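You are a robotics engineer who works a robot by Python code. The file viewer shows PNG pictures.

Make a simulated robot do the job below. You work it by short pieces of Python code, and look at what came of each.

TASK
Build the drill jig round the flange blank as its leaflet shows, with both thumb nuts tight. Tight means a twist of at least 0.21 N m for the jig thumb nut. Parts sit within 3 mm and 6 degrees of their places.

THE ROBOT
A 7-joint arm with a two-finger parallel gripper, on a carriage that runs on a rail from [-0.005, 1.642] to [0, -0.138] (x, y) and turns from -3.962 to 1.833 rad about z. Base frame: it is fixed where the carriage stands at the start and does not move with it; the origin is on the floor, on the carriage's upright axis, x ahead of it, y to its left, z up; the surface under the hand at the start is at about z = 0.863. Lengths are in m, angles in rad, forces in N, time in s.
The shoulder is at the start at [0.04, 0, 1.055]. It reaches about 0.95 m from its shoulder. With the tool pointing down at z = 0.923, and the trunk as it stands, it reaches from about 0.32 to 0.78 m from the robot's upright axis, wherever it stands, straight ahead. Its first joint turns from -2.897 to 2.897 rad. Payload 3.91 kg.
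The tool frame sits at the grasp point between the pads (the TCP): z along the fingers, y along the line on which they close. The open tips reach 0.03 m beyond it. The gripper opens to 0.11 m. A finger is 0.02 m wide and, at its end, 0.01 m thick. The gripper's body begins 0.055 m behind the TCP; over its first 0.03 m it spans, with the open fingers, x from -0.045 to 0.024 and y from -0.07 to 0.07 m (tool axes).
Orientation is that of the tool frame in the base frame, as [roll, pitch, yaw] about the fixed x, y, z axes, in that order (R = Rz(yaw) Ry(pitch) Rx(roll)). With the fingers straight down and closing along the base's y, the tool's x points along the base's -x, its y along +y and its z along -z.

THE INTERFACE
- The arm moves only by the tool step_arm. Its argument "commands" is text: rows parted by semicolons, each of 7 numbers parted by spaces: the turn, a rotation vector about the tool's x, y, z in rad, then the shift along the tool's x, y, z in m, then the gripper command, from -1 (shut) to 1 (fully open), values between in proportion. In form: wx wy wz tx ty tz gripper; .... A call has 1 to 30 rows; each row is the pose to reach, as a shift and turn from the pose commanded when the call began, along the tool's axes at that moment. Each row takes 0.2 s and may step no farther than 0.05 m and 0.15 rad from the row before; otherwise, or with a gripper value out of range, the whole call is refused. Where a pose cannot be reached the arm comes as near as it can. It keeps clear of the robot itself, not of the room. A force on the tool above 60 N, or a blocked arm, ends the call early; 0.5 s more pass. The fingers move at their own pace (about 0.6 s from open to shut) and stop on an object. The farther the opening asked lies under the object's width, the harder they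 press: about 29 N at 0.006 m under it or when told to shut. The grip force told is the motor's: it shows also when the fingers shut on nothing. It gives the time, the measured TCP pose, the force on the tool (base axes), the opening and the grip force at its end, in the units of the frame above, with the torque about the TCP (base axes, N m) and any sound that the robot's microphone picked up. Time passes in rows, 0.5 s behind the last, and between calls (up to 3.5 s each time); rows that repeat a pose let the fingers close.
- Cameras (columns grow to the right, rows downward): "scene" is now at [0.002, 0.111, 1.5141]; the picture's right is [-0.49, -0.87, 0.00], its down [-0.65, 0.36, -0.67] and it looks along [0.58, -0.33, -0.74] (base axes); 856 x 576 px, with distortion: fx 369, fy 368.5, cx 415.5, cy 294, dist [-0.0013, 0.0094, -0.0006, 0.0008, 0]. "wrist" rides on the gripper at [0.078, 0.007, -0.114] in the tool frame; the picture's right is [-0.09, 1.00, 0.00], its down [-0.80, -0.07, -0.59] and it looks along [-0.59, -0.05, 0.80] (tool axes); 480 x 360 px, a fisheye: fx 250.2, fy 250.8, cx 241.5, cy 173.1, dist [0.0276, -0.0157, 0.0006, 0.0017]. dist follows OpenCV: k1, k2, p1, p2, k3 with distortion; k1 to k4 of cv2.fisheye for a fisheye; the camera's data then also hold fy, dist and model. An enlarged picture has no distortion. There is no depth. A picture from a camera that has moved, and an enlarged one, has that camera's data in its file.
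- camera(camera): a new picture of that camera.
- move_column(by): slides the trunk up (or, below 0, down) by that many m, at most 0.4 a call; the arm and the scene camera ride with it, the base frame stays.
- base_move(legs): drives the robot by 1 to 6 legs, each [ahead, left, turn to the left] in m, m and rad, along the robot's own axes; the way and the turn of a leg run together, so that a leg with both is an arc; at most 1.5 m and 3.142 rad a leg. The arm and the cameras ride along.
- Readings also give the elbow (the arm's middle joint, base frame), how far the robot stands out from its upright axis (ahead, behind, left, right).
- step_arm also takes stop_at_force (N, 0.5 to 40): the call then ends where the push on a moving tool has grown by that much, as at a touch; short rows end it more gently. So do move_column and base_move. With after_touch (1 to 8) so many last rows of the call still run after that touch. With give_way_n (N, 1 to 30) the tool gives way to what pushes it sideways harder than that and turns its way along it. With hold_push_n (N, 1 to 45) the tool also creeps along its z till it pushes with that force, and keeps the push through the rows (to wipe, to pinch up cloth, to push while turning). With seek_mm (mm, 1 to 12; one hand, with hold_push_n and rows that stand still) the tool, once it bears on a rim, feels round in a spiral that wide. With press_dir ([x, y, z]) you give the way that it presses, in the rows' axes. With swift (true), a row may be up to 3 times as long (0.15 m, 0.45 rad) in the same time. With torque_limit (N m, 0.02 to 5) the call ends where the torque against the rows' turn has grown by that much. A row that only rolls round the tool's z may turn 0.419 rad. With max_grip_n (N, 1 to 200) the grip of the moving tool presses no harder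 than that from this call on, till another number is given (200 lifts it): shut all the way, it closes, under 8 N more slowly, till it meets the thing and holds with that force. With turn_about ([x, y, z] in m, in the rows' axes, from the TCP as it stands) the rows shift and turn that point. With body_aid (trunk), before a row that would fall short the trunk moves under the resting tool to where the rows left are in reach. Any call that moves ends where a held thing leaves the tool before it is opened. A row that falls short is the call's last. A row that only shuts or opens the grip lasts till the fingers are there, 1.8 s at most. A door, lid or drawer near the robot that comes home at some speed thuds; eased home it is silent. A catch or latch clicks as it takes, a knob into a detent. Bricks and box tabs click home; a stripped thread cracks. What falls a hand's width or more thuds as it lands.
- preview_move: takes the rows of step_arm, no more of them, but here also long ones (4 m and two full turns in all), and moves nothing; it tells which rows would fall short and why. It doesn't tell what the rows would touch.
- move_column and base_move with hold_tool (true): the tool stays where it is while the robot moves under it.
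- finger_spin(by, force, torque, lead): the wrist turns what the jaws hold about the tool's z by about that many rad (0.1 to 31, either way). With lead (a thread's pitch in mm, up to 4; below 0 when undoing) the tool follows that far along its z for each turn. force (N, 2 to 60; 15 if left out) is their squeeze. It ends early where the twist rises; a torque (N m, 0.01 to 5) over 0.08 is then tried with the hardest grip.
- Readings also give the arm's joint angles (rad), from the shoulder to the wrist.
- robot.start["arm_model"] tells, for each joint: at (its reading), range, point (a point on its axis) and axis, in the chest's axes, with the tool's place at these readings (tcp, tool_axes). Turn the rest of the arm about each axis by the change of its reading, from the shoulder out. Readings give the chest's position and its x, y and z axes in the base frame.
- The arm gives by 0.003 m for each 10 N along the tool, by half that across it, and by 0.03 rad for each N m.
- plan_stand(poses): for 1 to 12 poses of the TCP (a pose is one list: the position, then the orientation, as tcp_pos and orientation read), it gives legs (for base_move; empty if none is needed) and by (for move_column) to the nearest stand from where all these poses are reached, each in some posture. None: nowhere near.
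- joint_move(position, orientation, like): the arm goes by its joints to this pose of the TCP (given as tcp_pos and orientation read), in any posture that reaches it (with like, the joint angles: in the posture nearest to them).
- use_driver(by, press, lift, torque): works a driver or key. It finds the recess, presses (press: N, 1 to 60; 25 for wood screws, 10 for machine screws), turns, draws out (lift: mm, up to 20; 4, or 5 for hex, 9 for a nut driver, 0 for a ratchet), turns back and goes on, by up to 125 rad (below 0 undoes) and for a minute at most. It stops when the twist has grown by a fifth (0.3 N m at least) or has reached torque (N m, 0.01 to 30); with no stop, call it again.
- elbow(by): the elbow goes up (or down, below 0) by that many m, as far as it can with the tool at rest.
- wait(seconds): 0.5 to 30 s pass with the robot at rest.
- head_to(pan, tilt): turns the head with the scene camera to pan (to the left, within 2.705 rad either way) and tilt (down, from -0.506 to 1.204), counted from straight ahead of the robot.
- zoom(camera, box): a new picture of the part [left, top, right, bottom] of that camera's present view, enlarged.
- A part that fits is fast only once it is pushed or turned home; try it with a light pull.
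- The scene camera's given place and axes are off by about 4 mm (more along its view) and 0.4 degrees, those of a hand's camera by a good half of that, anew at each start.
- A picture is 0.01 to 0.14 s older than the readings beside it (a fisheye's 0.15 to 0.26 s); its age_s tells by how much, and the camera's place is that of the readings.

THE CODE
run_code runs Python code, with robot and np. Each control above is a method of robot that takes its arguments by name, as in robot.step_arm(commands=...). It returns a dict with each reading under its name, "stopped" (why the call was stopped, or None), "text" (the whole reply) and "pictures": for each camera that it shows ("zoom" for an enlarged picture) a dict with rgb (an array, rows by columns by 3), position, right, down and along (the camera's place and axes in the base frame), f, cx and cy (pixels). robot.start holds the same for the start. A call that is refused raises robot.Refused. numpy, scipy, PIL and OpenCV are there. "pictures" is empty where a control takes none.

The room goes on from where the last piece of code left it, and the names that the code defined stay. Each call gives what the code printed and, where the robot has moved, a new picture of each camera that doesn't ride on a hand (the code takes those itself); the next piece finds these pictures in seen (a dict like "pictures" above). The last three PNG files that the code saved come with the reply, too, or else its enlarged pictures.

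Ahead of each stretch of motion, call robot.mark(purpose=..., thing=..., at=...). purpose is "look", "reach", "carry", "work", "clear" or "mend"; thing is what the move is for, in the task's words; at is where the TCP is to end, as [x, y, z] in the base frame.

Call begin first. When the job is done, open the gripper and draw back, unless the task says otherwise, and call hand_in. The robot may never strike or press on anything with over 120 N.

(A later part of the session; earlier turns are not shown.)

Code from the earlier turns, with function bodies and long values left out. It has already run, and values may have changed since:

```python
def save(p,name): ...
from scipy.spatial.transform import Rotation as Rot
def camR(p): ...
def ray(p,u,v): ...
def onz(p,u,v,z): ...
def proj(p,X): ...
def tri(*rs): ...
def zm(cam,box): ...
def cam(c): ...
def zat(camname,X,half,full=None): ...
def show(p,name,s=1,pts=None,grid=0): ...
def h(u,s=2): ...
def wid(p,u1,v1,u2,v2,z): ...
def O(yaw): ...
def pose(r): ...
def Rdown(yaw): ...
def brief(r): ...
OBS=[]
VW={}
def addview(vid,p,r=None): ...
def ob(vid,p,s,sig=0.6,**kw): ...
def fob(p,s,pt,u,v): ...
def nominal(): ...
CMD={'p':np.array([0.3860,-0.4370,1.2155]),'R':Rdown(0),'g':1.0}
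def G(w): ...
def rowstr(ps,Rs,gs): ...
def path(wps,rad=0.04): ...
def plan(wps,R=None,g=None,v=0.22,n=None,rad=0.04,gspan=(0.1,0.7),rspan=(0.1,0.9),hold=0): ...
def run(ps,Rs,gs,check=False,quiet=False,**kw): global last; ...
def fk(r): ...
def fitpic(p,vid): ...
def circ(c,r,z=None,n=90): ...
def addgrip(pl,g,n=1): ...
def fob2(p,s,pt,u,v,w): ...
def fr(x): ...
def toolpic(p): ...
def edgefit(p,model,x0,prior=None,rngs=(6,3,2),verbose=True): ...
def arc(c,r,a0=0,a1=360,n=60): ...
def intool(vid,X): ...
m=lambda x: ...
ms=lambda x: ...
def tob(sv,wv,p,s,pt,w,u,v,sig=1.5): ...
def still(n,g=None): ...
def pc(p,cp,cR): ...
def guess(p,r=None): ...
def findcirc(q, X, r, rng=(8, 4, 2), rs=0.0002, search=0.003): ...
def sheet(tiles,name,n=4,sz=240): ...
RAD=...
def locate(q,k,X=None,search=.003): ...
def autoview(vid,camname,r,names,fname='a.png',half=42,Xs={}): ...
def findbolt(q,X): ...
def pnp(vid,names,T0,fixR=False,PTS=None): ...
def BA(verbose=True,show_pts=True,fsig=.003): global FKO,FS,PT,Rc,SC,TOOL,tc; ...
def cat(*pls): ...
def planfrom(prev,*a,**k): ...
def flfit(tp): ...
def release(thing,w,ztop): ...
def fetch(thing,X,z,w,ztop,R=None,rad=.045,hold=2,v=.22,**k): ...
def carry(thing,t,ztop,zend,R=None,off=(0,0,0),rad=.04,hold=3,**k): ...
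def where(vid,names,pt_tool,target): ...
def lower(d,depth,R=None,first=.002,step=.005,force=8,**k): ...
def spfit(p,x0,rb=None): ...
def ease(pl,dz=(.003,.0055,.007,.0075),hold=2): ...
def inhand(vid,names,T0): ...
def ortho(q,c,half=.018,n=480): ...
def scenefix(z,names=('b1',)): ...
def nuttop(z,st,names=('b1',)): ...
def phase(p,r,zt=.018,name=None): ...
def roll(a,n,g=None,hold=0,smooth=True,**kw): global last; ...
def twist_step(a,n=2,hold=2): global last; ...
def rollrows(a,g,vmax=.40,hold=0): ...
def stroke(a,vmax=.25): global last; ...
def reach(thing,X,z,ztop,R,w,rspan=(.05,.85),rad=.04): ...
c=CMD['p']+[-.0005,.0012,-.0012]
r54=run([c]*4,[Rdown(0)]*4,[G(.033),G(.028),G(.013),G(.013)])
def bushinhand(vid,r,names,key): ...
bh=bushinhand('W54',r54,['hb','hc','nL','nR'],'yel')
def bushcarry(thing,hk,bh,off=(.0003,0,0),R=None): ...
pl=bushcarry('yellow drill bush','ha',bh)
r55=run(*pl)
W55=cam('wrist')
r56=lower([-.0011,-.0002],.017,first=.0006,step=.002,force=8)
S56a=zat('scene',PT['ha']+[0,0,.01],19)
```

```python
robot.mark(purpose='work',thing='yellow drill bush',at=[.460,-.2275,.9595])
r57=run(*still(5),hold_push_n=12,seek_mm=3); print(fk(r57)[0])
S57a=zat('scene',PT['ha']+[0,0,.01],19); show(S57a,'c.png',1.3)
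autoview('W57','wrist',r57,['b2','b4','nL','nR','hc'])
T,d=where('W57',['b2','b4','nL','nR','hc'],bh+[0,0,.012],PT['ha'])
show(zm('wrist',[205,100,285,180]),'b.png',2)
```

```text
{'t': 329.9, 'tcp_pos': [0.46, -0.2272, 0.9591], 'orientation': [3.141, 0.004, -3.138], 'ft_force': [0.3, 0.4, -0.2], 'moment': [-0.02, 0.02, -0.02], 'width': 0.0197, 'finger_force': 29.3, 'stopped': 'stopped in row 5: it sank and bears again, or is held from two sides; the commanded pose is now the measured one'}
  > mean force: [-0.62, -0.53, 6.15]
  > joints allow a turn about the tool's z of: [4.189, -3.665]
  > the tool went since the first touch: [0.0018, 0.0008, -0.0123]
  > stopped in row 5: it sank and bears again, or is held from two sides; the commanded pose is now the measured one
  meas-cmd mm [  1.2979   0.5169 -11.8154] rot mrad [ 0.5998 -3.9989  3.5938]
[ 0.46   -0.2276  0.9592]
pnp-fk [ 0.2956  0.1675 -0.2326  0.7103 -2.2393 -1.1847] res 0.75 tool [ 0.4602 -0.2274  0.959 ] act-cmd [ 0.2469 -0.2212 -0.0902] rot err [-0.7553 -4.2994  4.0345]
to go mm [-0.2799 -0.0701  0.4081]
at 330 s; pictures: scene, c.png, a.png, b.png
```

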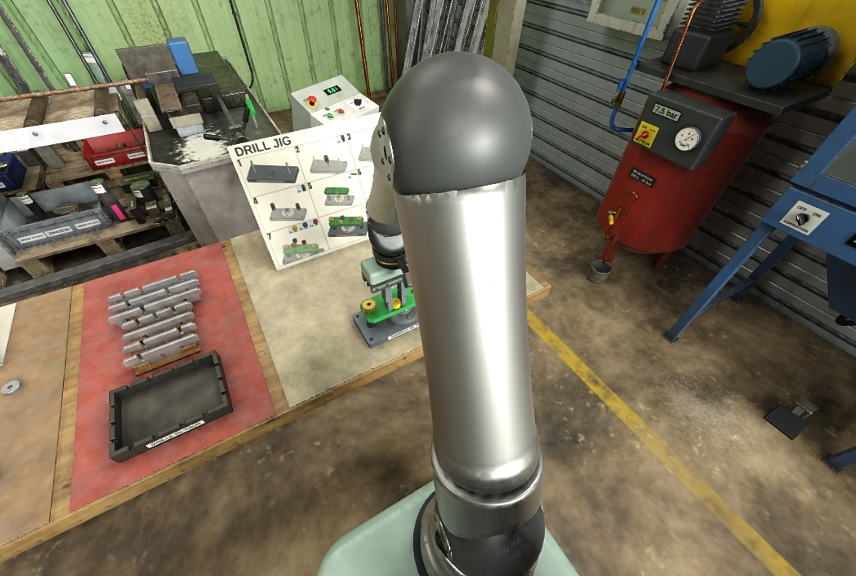

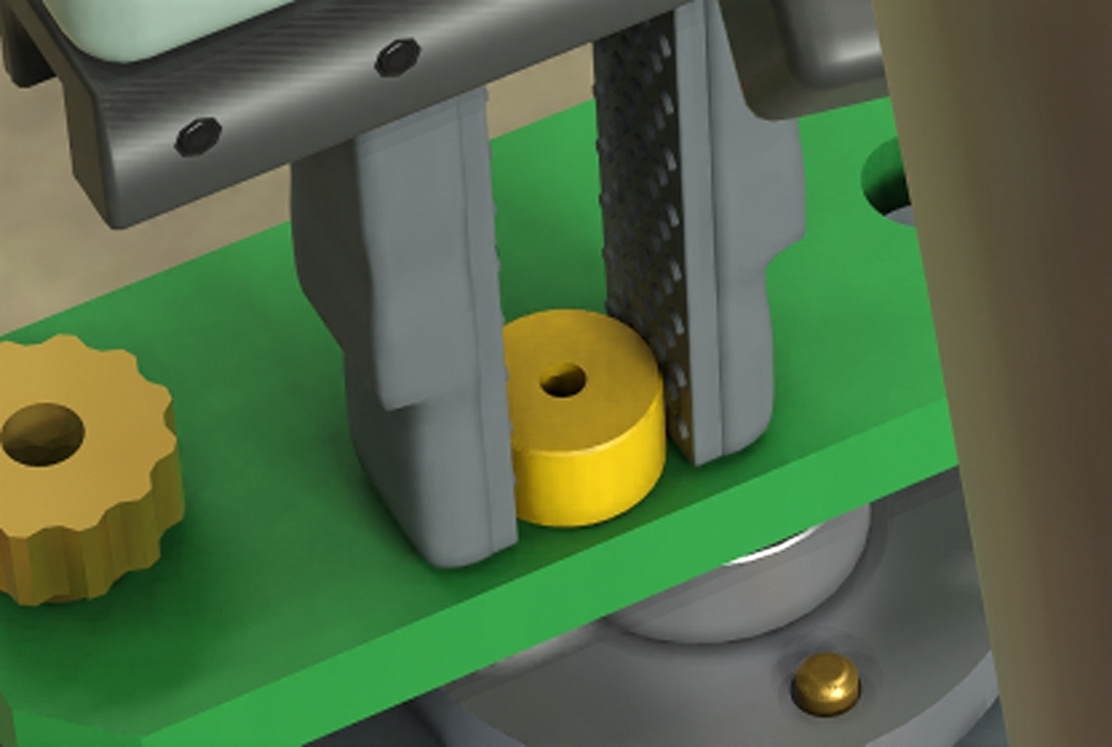

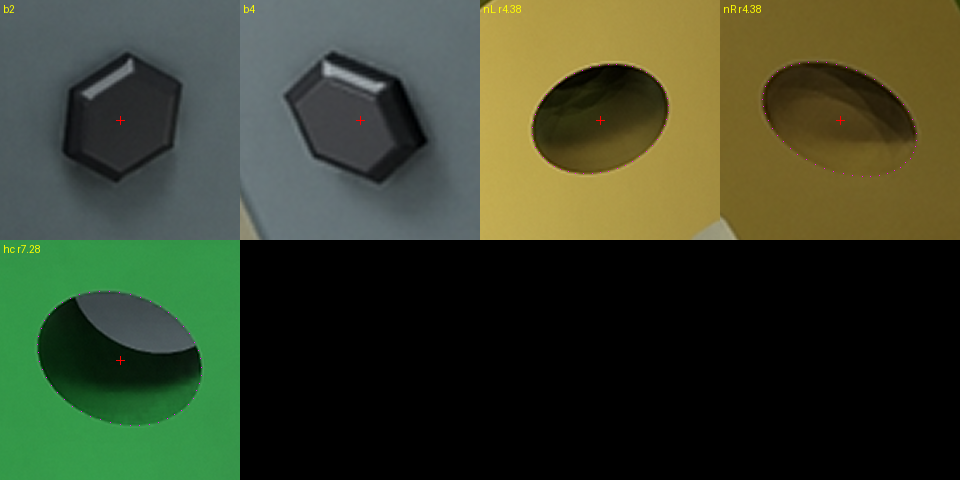

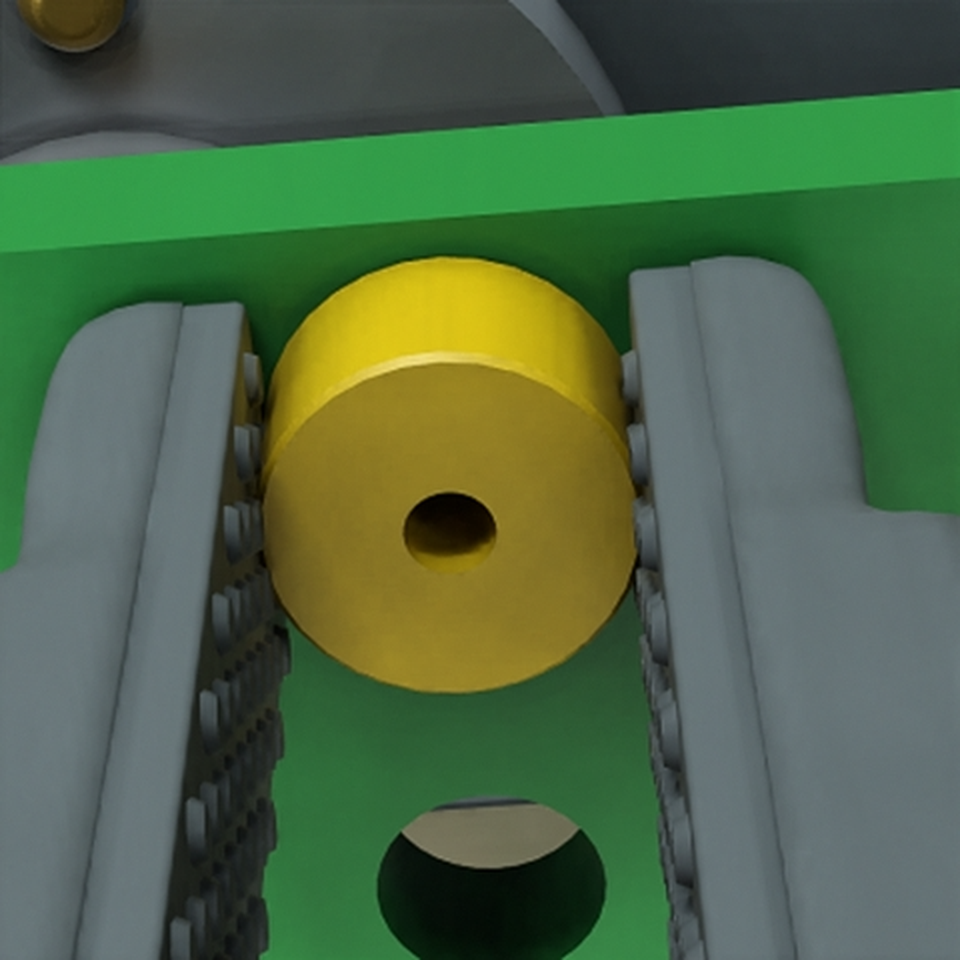

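```python
CMD.update(p=T[0].copy(),R=T[1])
release('yellow drill bush',.032,1.0)
pl=reach('blue drill bush',PT['blue'],.9063,1.0,Rdown(0),.038,rad=.04); print(np.round(np.array(pl[0]),3))
r58=run(*pl)
W58=cam('wrist'); show(W58,'b.png',2)
RAD['blue']=.0033
g=guess(W58,r58); print({k:proj(g,PT[k])[0].round() for k in('blue','nR','b3','red','r1','r2','r3','r4')})
autoview('W58','wrist',r58,['blue','b3','nR'],half=42); print(fk(r58)[0],r58['joint angles'])
T,s=pnp('W58',['blue','b3','nR'],(VW['W58']['fk'][0]+FKO,VW['W58']['fk'][1])); bt=T[1].inv().apply(PT['blue']-T[0]); print(s.x*1e3,np.abs(s.fun).max(),bt,'act-cmd',(T[0]-CMD['p'])*1e3,'rot err',(T[1]*CMD['R'].inv()).as_rotvec()*1e3)
```

```text
[[ 0.46  -0.227  0.966]
 [ 0.462 -0.23   0.985]
 [ 0.479 -0.249  0.999]
 [ 0.502 -0.277  1.   ]
 [ 0.529 -0.308  1.   ]
 [ 0.556 -0.34   1.   ]
 [ 0.582 -0.371  0.997]
 [ 0.595 -0.386  0.969]
 [ 0.596 -0.387  0.939]
 [ 0.596 -0.387  0.92 ]
 [ 0.596 -0.387  0.912]
 [ 0.596 -0.387  0.909]
 [ 0.596 -0.387  0.907]
 [ 0.596 -0.387  0.906]
 [ 0.596 -0.387  0.906]
 [ 0.596 -0.387  0.906]]
{'t': 333.8, 'tcp_pos': [0.5956, -0.3866, 0.9066], 'orientation': [3.138, -0.001, 3.138], 'ft_force': [-0.5, 0.6, 0.0], 'moment': [0.0, -0.03, -0.01], 'width': 0.0378, 'finger_force': 0.1, 'stopped': None}
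  > mean force: [0.05, 0.32, -0.68]
  > joints allow a turn about the tool's z of: [4.014, -3.142]
  meas-cmd mm [-0.1694  0.0755  0.3   ] rot mrad [ 3.5944  0.9935 -3.5944]
{'blue': array([243., 144.]), 'nR': array([401., -98.]), 'b3': array([306.,  -1.]), 'red': array([11.,  2.]), 'r1': array([171., 244.]), 'r2': array([211., 243.]), 'r3': array([254., 241.]), 'r4': array([303., 237.])}
[ 0.5958 -0.3866  0.9051] [0.368, 0.803, -0.101, 1.403, 0.093, 0.942, -0.489]
[  0.2756   0.1434  -0.9172 -25.1283  16.0322  -4.7551] 8.396419649506702 [0.0006 0.     0.0178] act-cmd [ 0.9283  0.3494 -2.2387] rot err [-22.2153  16.3474  -9.0454]
at 334 s; pictures: scene, b.png, a.png
```

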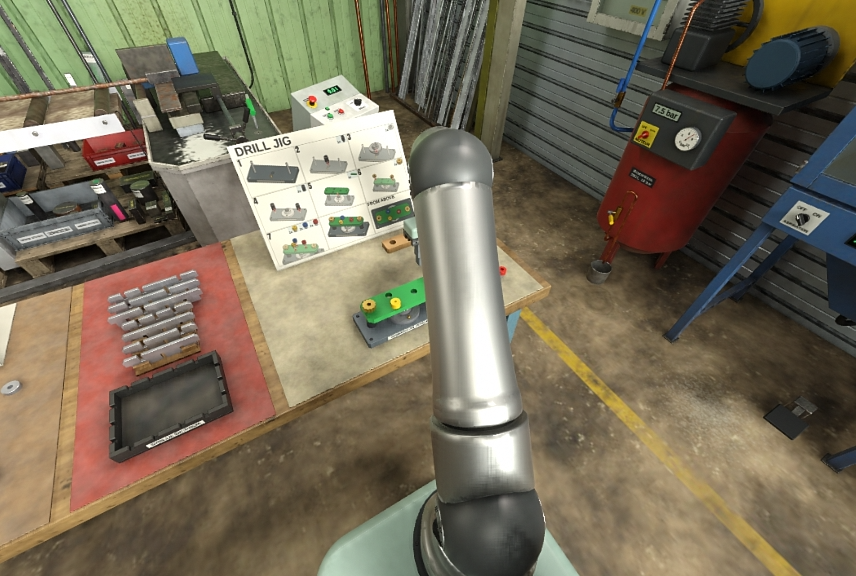

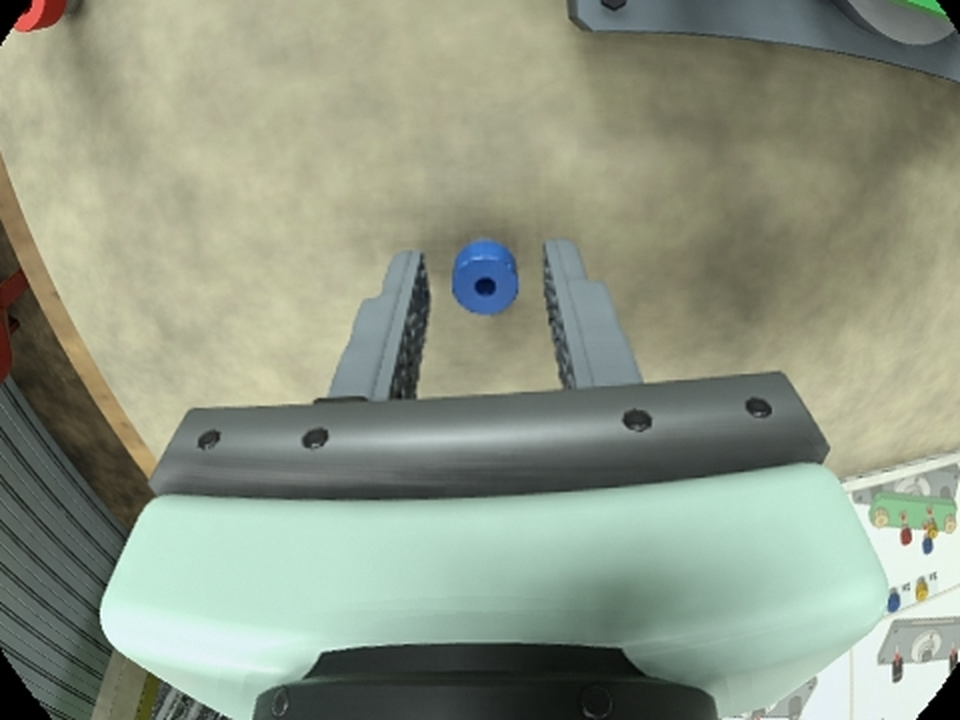

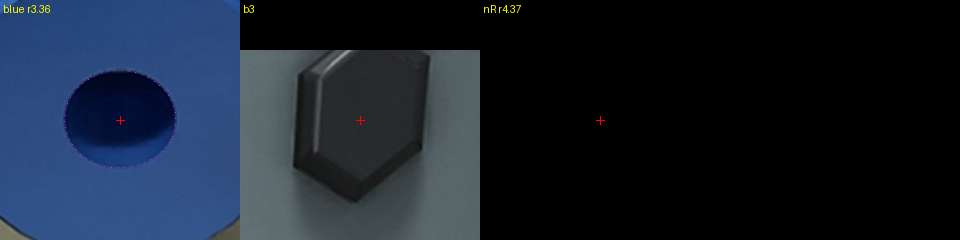

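```python
del VW['W58']; OBS[:]=[o for o in OBS if o[0]!='W58']
r59=run(*still(2,G(.013)))
def headfit(z,x0,key,rr=None):
    tp=toolpic(z)
    m=lambda x:[arc([x[0],x[1],x[2]],x[3],n=60),arc([x[0],x[1],x[2]],x[4],120,240),arc([x[0],x[1],x[2]+.012],x[4]+.0002,-55,55)]
    pr=(lambda x:[(x[2]-x0[2])/1e-6]) if rr is None else (lambda x:[(x[4]-rr)/1e-6])
    x=edgefit(tp,m,list(x0)+[RAD[key],.0102],prior=pr,rngs=(6,3,2)); show(tp,'b.png',2,np.vstack(m(x))); return x
W59a=zm('wrist',[205,100,285,180]); zt=fk(r59)[0][2]+.0003-.8863; print(zt)
x=headfit(W59a,[0,0,zt],'blue'); print(x*1e3)
x2=headfit(W59a,[0,0,zt],'blue',rr=.0102); print(x2*1e3)
```

```text
{'t': 334.9, 'tcp_pos': [0.5956, -0.3866, 0.9065], 'orientation': [3.138, -0.001, 3.138], 'ft_force': [0.3, 0.0, -0.5], 'moment': [0.03, 0.0, 0.0], 'width': 0.0202, 'finger_force': 28.5, 'stopped': None}
  > mean force: [0.14, -0.17, -0.08]
  > joints allow a turn about the tool's z of: [4.014, -3.142]
  meas-cmd mm [-0.1694  0.0755  0.2   ] rot mrad [ 3.5944  0.9935 -3.5944]
0.019051797220243416
edgefit [ 0.0003 -0.      0.0191  0.0034  0.0101] n 180 / 180 med 0.25
[ 0.2697 -0.0405 19.0518  3.3727 10.1105]
edgefit [-0.0003 -0.0001  0.02    0.0034  0.0102] n 180 / 180 med 0.25
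[-0.268  -0.0842 20.0094  3.3958 10.2   ]
at 335 s; pictures: scene, b.png
```

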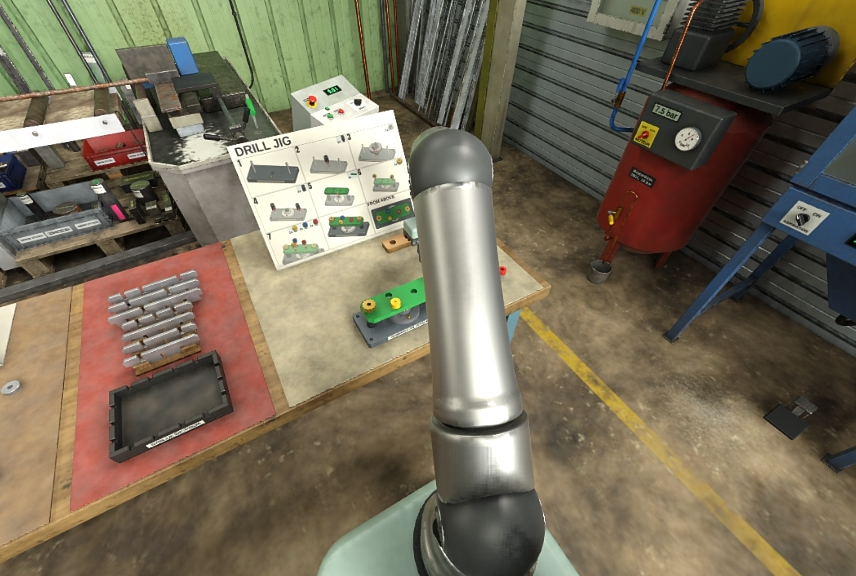

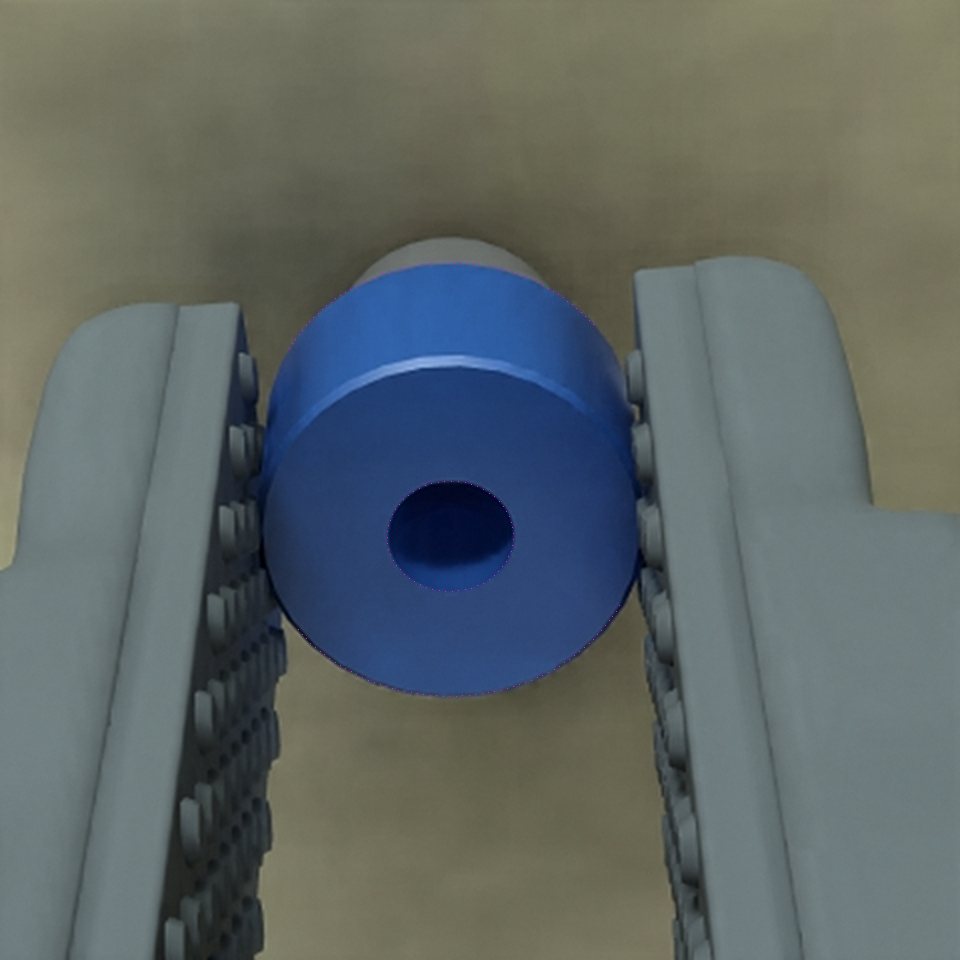

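```python
bh=np.array([.0002,0,.0192])
pl=bushcarry('blue drill bush','hb',bh,off=(.0008,-.0003,-.0007)); print(np.round(np.array(pl[0]),4))
r60=run(*pl)
W60=cam('wrist'); show(W60,'b.png',2)
autoview('W60','wrist',r60,['b2','b4','nL','nR','hc'])
T,d=where('W60',['b2','b4','nL','nR','hc'],bh+[0,0,.024],PT['hb'])
```

```text
[[ 0.5958 -0.3867  0.9127]
 [ 0.5958 -0.3867  0.9302]
 [ 0.5958 -0.3867  0.9564]
 [ 0.5912 -0.3797  0.9868]
 [ 0.5728 -0.3513  0.996 ]
 [ 0.5525 -0.32    0.996 ]
 [ 0.5328 -0.2898  0.996 ]
 [ 0.5151 -0.2626  0.996 ]
 [ 0.5009 -0.2407  0.995 ]
 [ 0.4924 -0.2276  0.9882]
 [ 0.4921 -0.2272  0.9819]
 [ 0.4921 -0.2272  0.9789]
 [ 0.4921 -0.2272  0.9764]
 [ 0.4921 -0.2272  0.9749]
 [ 0.4921 -0.2272  0.9744]
 [ 0.4921 -0.2272  0.9744]
 [ 0.4921 -0.2272  0.9744]]
{'t': 338.4, 'tcp_pos': [0.4924, -0.2285, 0.9741], 'orientation': [3.138, -0.001, 3.138], 'ft_force': [-0.1, 0.0, -0.4], 'moment': [0.01, 0.01, 0.0], 'width': 0.0202, 'finger_force': 29.4, 'stopped': None}
  > mean force: [-0.6, 0.41, -0.57]
  > joints allow a turn about the tool's z of: [4.189, -3.665]
  meas-cmd mm [ 0.2632 -1.2665 -0.3273] rot mrad [ 3.5944  0.9935 -3.5944]
pnp-fk [ 0.5694 -0.9369  0.3682 -1.0569 -0.5754  0.4262] res 0.38 tool [ 0.4922 -0.2276  0.974 ] act-cmd [ 0.1129 -0.3525 -0.4066] rot err [ 2.1057  1.3838 -3.0142]
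to go mm [ 0.7467 -0.0391 -2.7938]
at 338 s; pictures: scene, b.png, a.png
```

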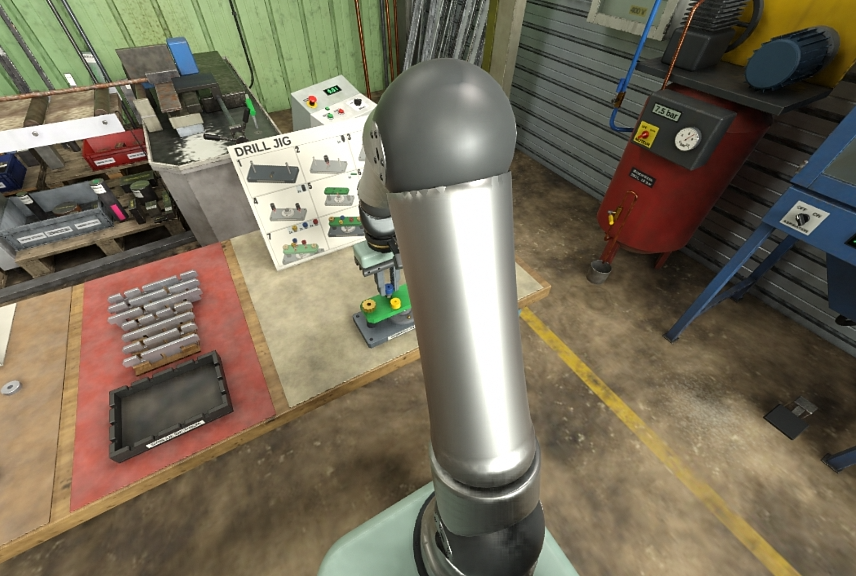

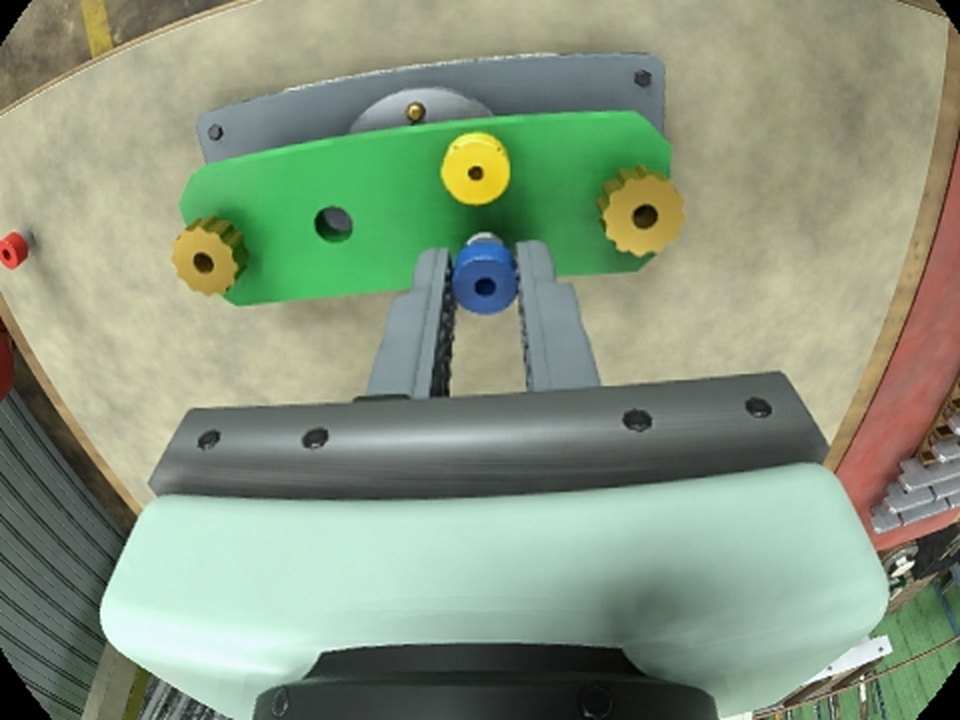

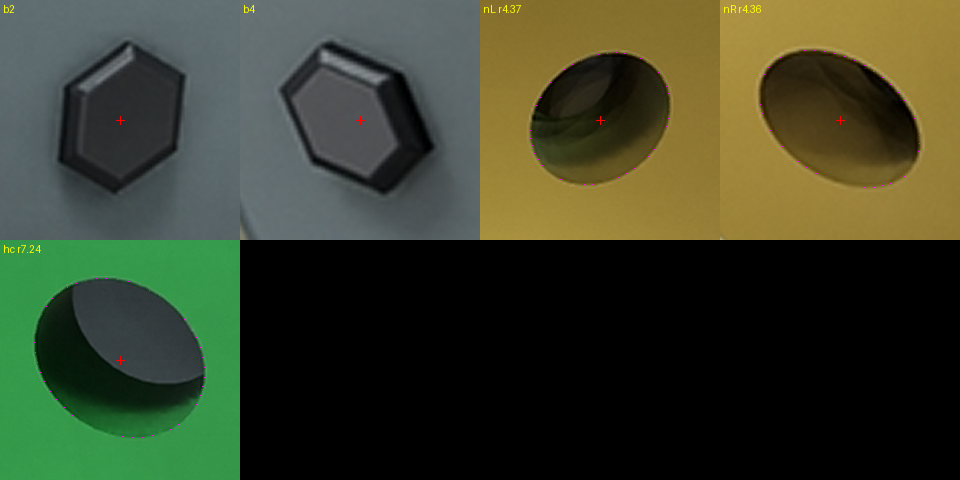

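```python
r61=lower([.0002,0],.018,first=.0012,step=.002,force=8)
S61a=zat('scene',PT['hb']+[0,0,.01],19); show(S61a,'c.png',1.3)
autoview('W61','wrist',r61,['b2','b4','nL','nR','hc'])
T,d=where('W61',['b2','b4','nL','nR','hc'],bh+[0,0,.012],PT['hb'])
```

```text
{'t': 341.4, 'tcp_pos': [0.4933, -0.2265, 0.9603], 'orientation': [3.138, -0.001, 3.138], 'ft_force': [0.5, 0.3, -0.1], 'moment': [-0.01, 0.01, 0.02], 'width': 0.0202, 'finger_force': 29.0, 'stopped': "stopped in row 11: the force on the tool changed by as much as was asked; the commanded pose now lies on the row's line, as far along as the tool got"}
  > joints allow a turn about the tool's z of: [4.189, -3.665]
  > stopped in row 11: the force on the tool changed by as much as was asked; the commanded pose now lies on the row's line, as far along as the tool got
  meas-cmd mm [0.9632 0.7335 3.8727] rot mrad [ 3.5944  0.9935 -3.5944]
fk [ 0.4926 -0.2262  0.9597]
pnp-fk [ 0.3708 -0.8092 -0.2045  0.0335 -0.6329 -1.8295] res 0.61 tool [ 0.4929 -0.227   0.9595] act-cmd [ 0.6068  0.1974 -0.2045] rot err [ 1.5923  0.6308 -2.4759]
to go mm [ 0.0128 -0.5476 -0.272 ]
at 341 s; pictures: scene, c.png, a.png
```

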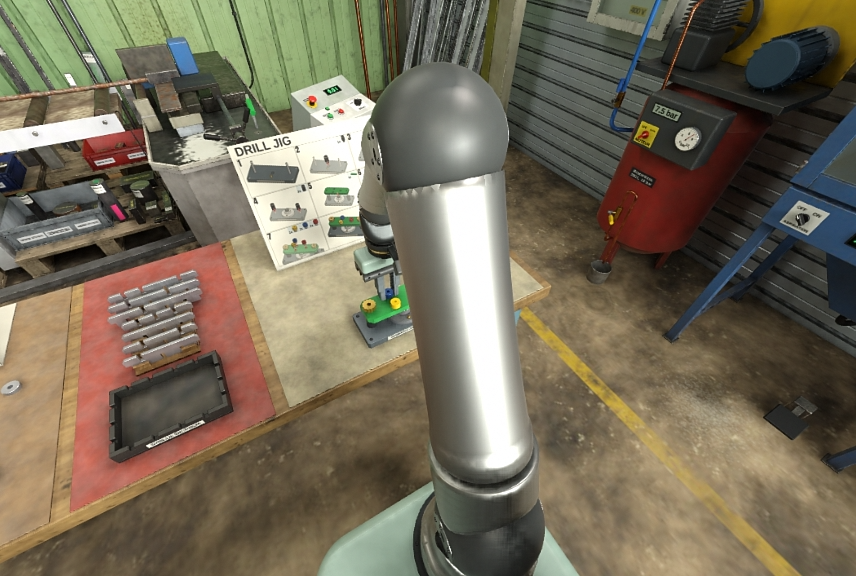

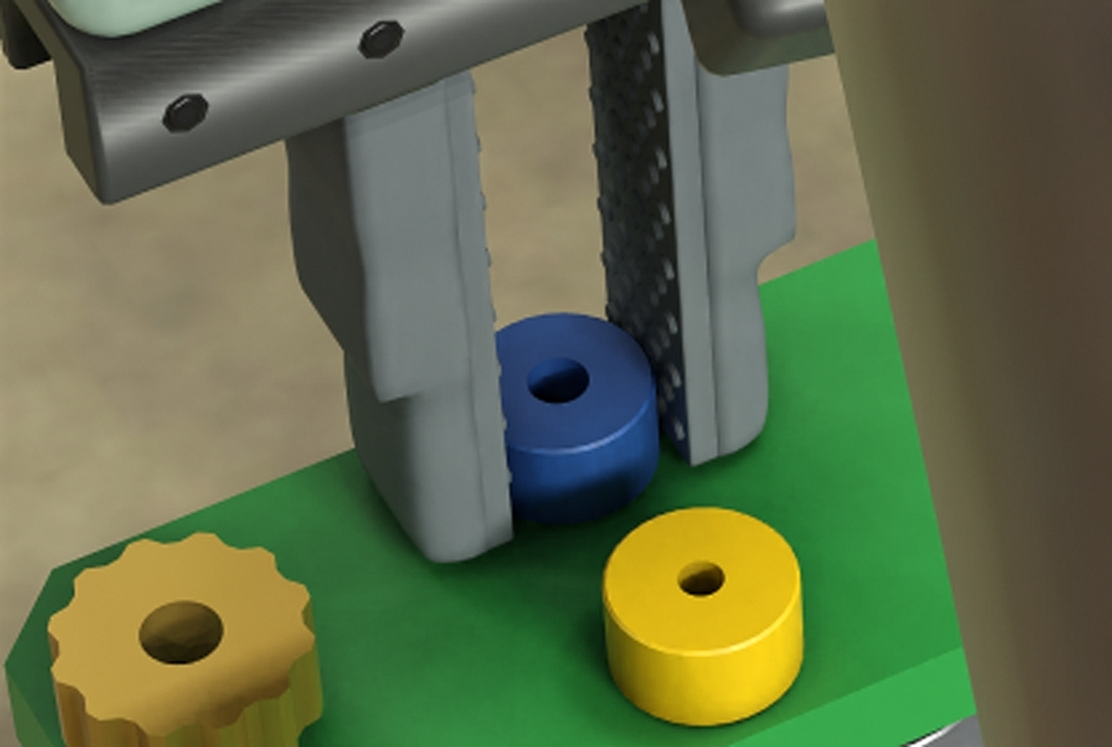

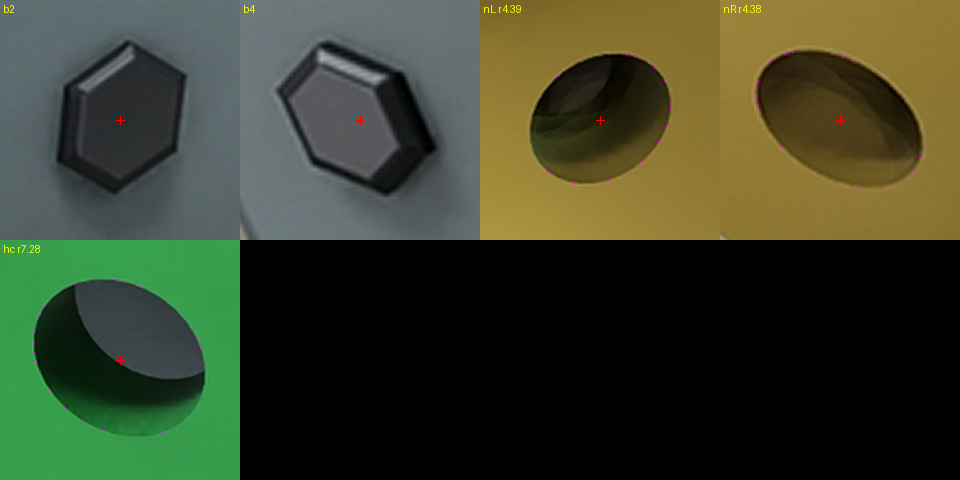

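```python
release('blue drill bush',.032,1.0)
pl=reach('red drill bush',PT['red'],.9063,1.0,Rdown(0),.038,rad=.04); print(np.round(np.array(pl[0]),3))
r62=run(*pl)
W62=cam('wrist'); show(W62,'b.png',2)
autoview('W62','wrist',r62,['red','b4','b3'],half=42); print(fk(r62)[0],r62['joint angles'])
zt=fk(r62)[0][2]+.0003-.8863; _,x=findcirc(toolpic(VW['W62']['z']['red']),np.array([0,0,zt]),.0042); print(zt,x)
```

```text
[[ 0.492 -0.227  0.966]
 [ 0.492 -0.229  0.982]
 [ 0.491 -0.247  0.997]
 [ 0.488 -0.278  1.   ]
 [ 0.485 -0.315  1.   ]
 [ 0.482 -0.356  1.   ]
 [ 0.478 -0.398  1.   ]
 [ 0.475 -0.44   1.   ]
 [ 0.472 -0.481  1.   ]
 [ 0.469 -0.515  0.989]
 [ 0.468 -0.524  0.959]
 [ 0.468 -0.524  0.934]
 [ 0.468 -0.524  0.918]
 [ 0.468 -0.524  0.912]
 [ 0.468 -0.524  0.909]
 [ 0.468 -0.524  0.907]
 [ 0.468 -0.524  0.906]
 [ 0.468 -0.524  0.906]
 [ 0.468 -0.524  0.906]]
{'t': 345.8, 'tcp_pos': [0.4695, -0.5246, 0.9042], 'orientation': [-3.138, 0.002, 3.138], 'ft_force': [0.1, -0.7, -0.4], 'moment': [0.02, -0.03, -0.04], 'width': 0.0379, 'finger_force': 0.0, 'stopped': None}
  > mean force: [0.07, 0.26, -0.01]
  > joints allow a turn about the tool's z of: [4.363, -2.967]
  meas-cmd mm [ 1.4048 -0.6501 -2.1   ] rot mrad [-3.5962 -1.9935 -3.5962]
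[ 0.4688 -0.5238  0.9043] [0.642, 0.735, -0.145, 1.543, 0.124, 0.871, -0.827]
0.018253272473611082 [ 0.0008 -0.0002  0.0042]
at 346 s; pictures: scene, b.png, a.png
```

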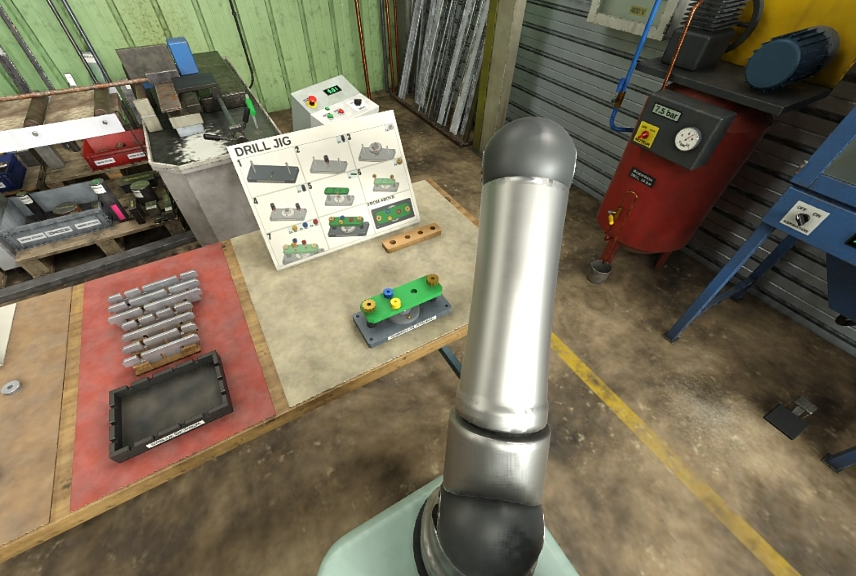

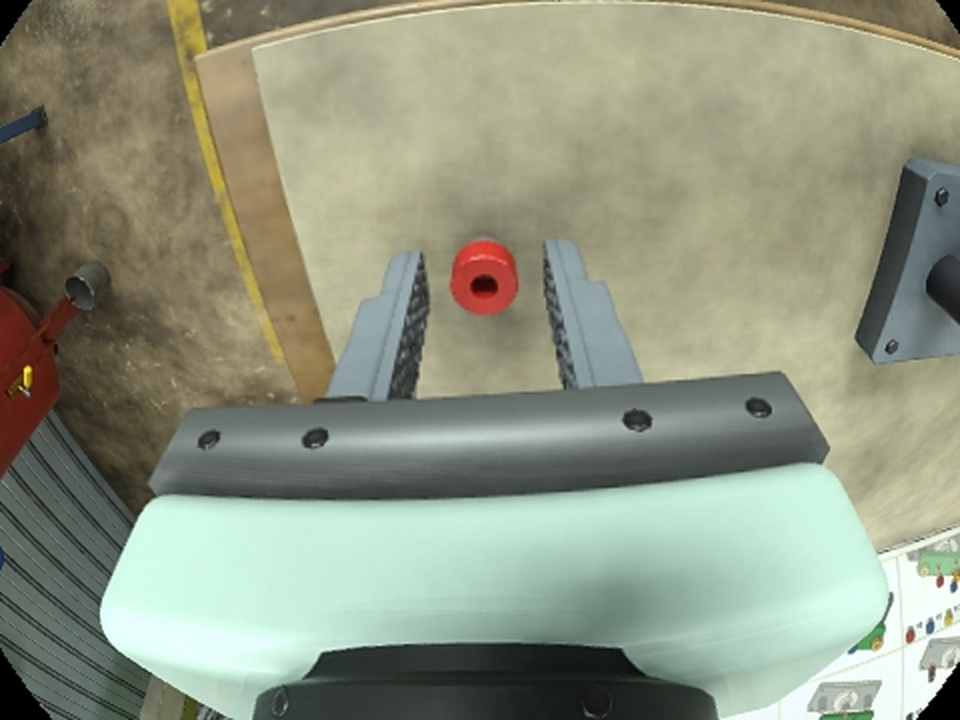

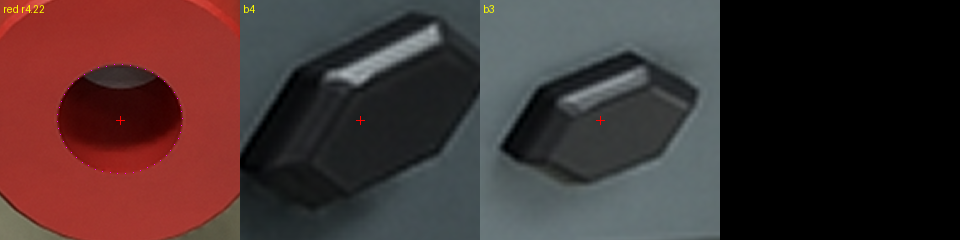

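```python
c=CMD['p']+[0,0,.001]
r63=run([c]*4,[Rdown(0)]*4,[G(.033),G(.028),G(.013),G(.013)])
W63a=zm('wrist',[205,100,285,180]); zt=fk(r63)[0][2]+.0003-.8863; print(zt)
x=headfit(W63a,[0,0,zt],'red'); x2=headfit(W63a,[0,0,zt],'red',rr=.01013); print(x*1e3,x2*1e3)
```

```text
{'t': 347.2, 'tcp_pos': [0.4702, -0.524, 0.9063], 'orientation': [-3.138, 0.002, 3.138], 'ft_force': [0.6, -0.6, 0.7], 'moment': [0.05, 0.01, 0.01], 'width': 0.0196, 'finger_force': 28.5, 'stopped': None}
  > mean force: [0.0, 0.0, 0.04]
  > joints allow a turn about the tool's z of: [4.363, -2.967]
  meas-cmd mm [ 2.1048 -0.0501 -1.    ] rot mrad [-3.5962 -1.9935 -3.5962]
0.01884938713127382
edgefit [-0.0001  0.0002  0.0188  0.0039  0.0105] n 14 / 180 med 0.62
edgefit [-0.0066 -0.0005  0.0302  0.0043  0.0101] n 20 / 180 med 0.55
[-0.0872  0.2381 18.8494  3.9465 10.4723] [-6.5877 -0.472  30.1679  4.2691 10.13  ]
at 347 s; pictures: scene, b.png
```

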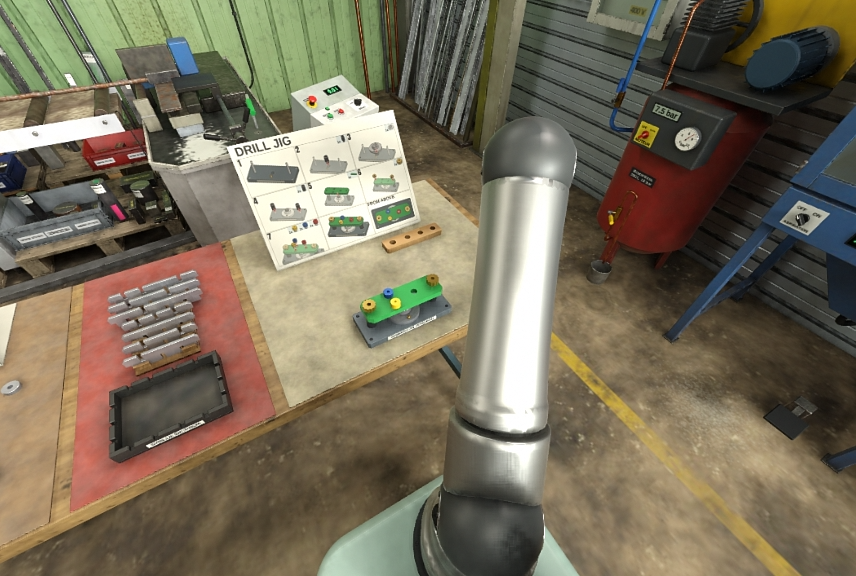

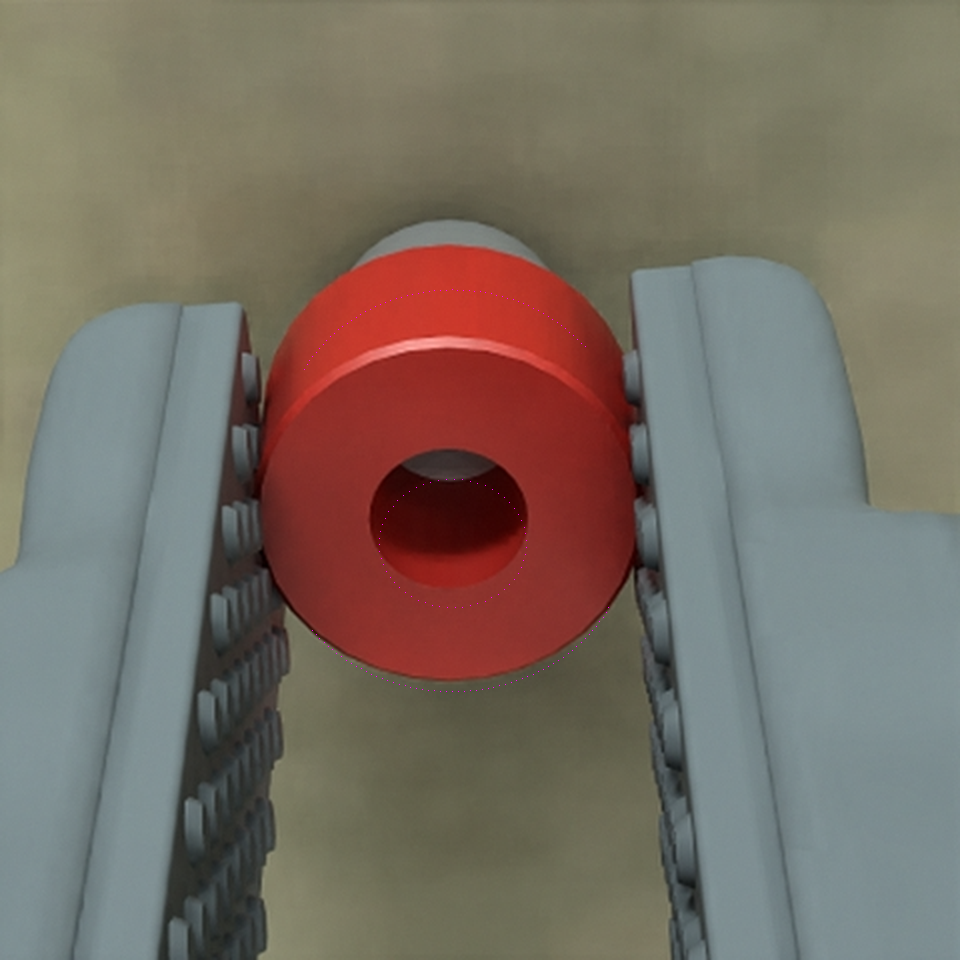

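```python
_,x0=findcirc(toolpic(W63a),np.array([.001,0,.0192]),.0042)
x=headfit(W63a,[x0[0],x0[1],.0192],'red'); x2=headfit(W63a,[x0[0],x0[1],.0192],'red',rr=.01013); print(x*1e3,x2*1e3)
zt=float(np.clip((x2[2]+.0192)/2,.0186,.020)); bh=np.array([x[0]-(zt-.0192)*.56,x[1],zt]); print(bh)
pl=bushcarry('red drill bush','hc',bh,off=(.0004,0,-.0007)); print(np.round(np.array(pl[0]),4))
r64=run(*pl)
W64=cam('wrist'); show(W64,'b.png',2)
autoview('W64','wrist',r64,['b2','b4','nL','nR'])
T,d=where('W64',['b2','b4','nL','nR'],bh+[0,0,.024],PT['hc'])
```

```text
edgefit [ 0.0012 -0.0001  0.0192  0.0042  0.0101] n 180 / 180 med 0.25
edgefit [-0.0014 -0.0003  0.024   0.0044  0.0106] n 180 / 180 med 0.03
[ 1.2381 -0.0631 19.2     4.2276 10.1496] [-1.3881 -0.2856 23.961   4.3701 10.5988]
[ 0.0008 -0.0001  0.02  ]
[[ 0.4681 -0.5239  0.9128]
 [ 0.4681 -0.5239  0.9281]
 [ 0.4681 -0.5239  0.9515]
 [ 0.4682 -0.52    0.9805]
 [ 0.4692 -0.4916  0.9959]
 [ 0.4705 -0.4549  0.996 ]
 [ 0.4718 -0.4173  0.996 ]
 [ 0.4731 -0.3806  0.996 ]
 [ 0.4743 -0.3466  0.996 ]
 [ 0.4753 -0.317   0.996 ]
 [ 0.4761 -0.2938  0.9946]
 [ 0.4766 -0.2806  0.9882]
 [ 0.4766 -0.2803  0.9827]
 [ 0.4766 -0.2803  0.9797]
 [ 0.4766 -0.2803  0.9772]
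 [ 0.4766 -0.2803  0.9757]
 [ 0.4766 -0.2803  0.9752]
 [ 0.4766 -0.2803  0.9752]
 [ 0.4766 -0.2803  0.9752]]
{'t': 351.1, 'tcp_pos': [0.476, -0.2798, 0.9748], 'orientation': [-3.138, 0.002, 3.138], 'ft_force': [-0.3, -0.3, -0.7], 'moment': [0.04, -0.04, 0.03], 'width': 0.0196, 'finger_force': 28.5, 'stopped': None}
  > mean force: [-0.18, 0.17, -0.42]
  > joints allow a turn about the tool's z of: [4.189, -3.665]
  meas-cmd mm [-0.6019  0.4927 -0.4251] rot mrad [-3.5962 -1.9935 -3.5962]
pnp-fk [ 0.4276 -0.2505  0.4599 -1.1578  0.7033 -1.1218] res 0.56 tool [ 0.4772 -0.2802  0.9744] act-cmd [ 0.5977  0.1197 -0.8468] rot err [-4.662   0.9548 -2.5167]
to go mm [-0.1553  0.0834 -2.3548]
at 351 s; pictures: scene, b.png, a.png
```

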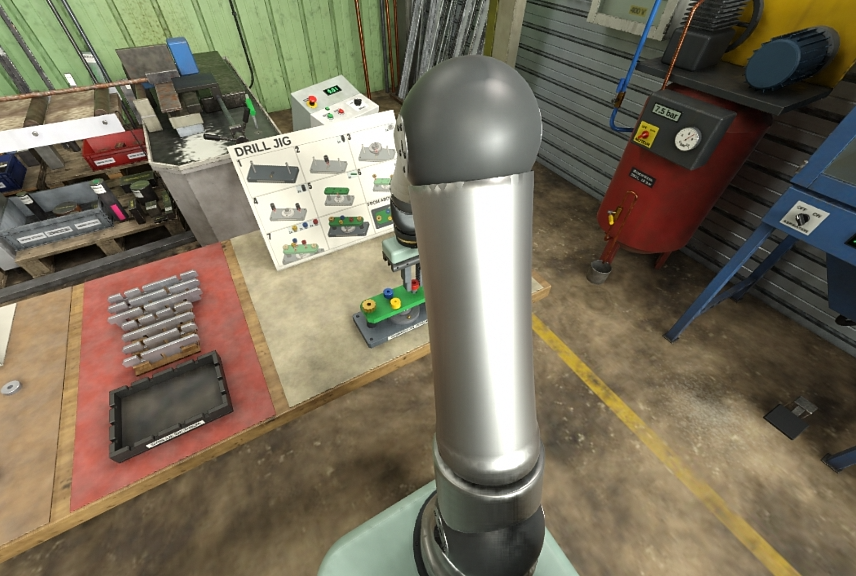

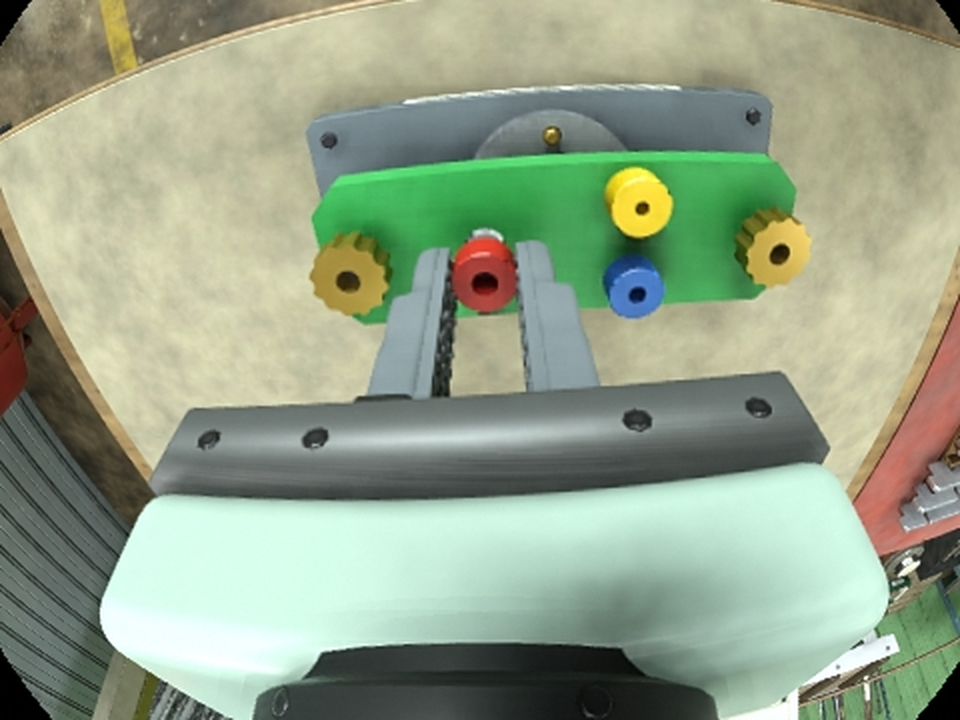

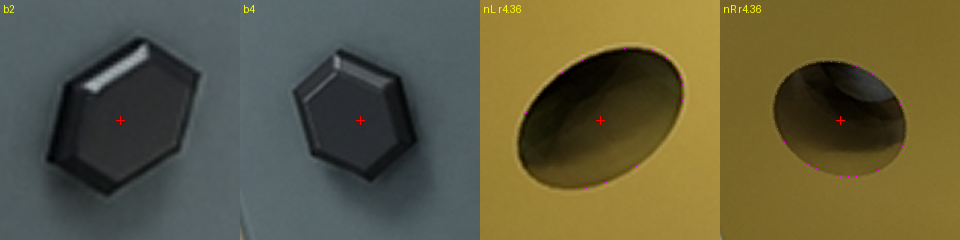

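```python
r65=lower([0,0],.018,first=.0012,step=.002,force=8)
print(r65['text'])
print(fk(r65))
```

```text
{'t': 354.2, 'tcp_pos': [0.4765, -0.2799, 0.9602], 'orientation': [-3.138, 0.002, 3.138], 'ft_force': [-0.1, 1.2, -0.2], 'moment': [0.02, -0.05, 0.0], 'width': 0.0196, 'finger_force': 29.6, 'stopped': "stopped in row 11: the force on the tool changed by as much as was asked; the commanded pose now lies on the row's line, as far along as the tool got"}
  > joints allow a turn about the tool's z of: [4.189, -3.665]
  > stopped in row 11: the force on the tool changed by as much as was asked; the commanded pose now lies on the row's line, as far along as the tool got
  meas-cmd mm [-0.1019  0.3927  2.9749] rot mrad [-3.5962 -1.9935 -3.5962]
fk [ 0.4769 -0.2803  0.959 ]
t: 354.2
tcp_pos: [0.4765, -0.2799, 0.9602]
orientation: [-3.138, 0.002, 3.138]
ft_force: [-0.1, 1.2, -0.2]
moment: [0.02, -0.05, 0.0]
width: 0.0196
finger_force: 29.6
joint angles: [0.248, 0.393, -0.096, 1.965, 0.049, 0.785, -0.368]
elbow: [0.2166, -0.1797, 1.392]
joints allow a turn about the tool's z of: [4.189, -3.665]
trunk travel left (down, up): [-0.501, 0.089]
robot x, y, heading: [-0.0008, -0.128, -0.001]
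stands out: [0.534, 0.209, 1.984, 0.217]
chest position: [0.0008, -0.1309, 1.0565]
chest axes: [[1.0, 0.0, 0.0], [0.0, 1.0, 0.0], [0.0, 0.0, 1.0]]
head pan, tilt: [-0.511, 0.836]
stopped in row 11: the force on the tool changed by as much as was asked; the commanded pose now lies on the row's line, as far along as the tool got
(array([ 0.4769, -0.2803,  0.959 ]), Rotation.from_matrix(array([[-1.    ,  0.0034,  0.0003],
                            [ 0.0034,  1.    , -0.0024],
                            [-0.0003, -0.0024, -1.    ]])))
at 354 s; pictures: scene
```

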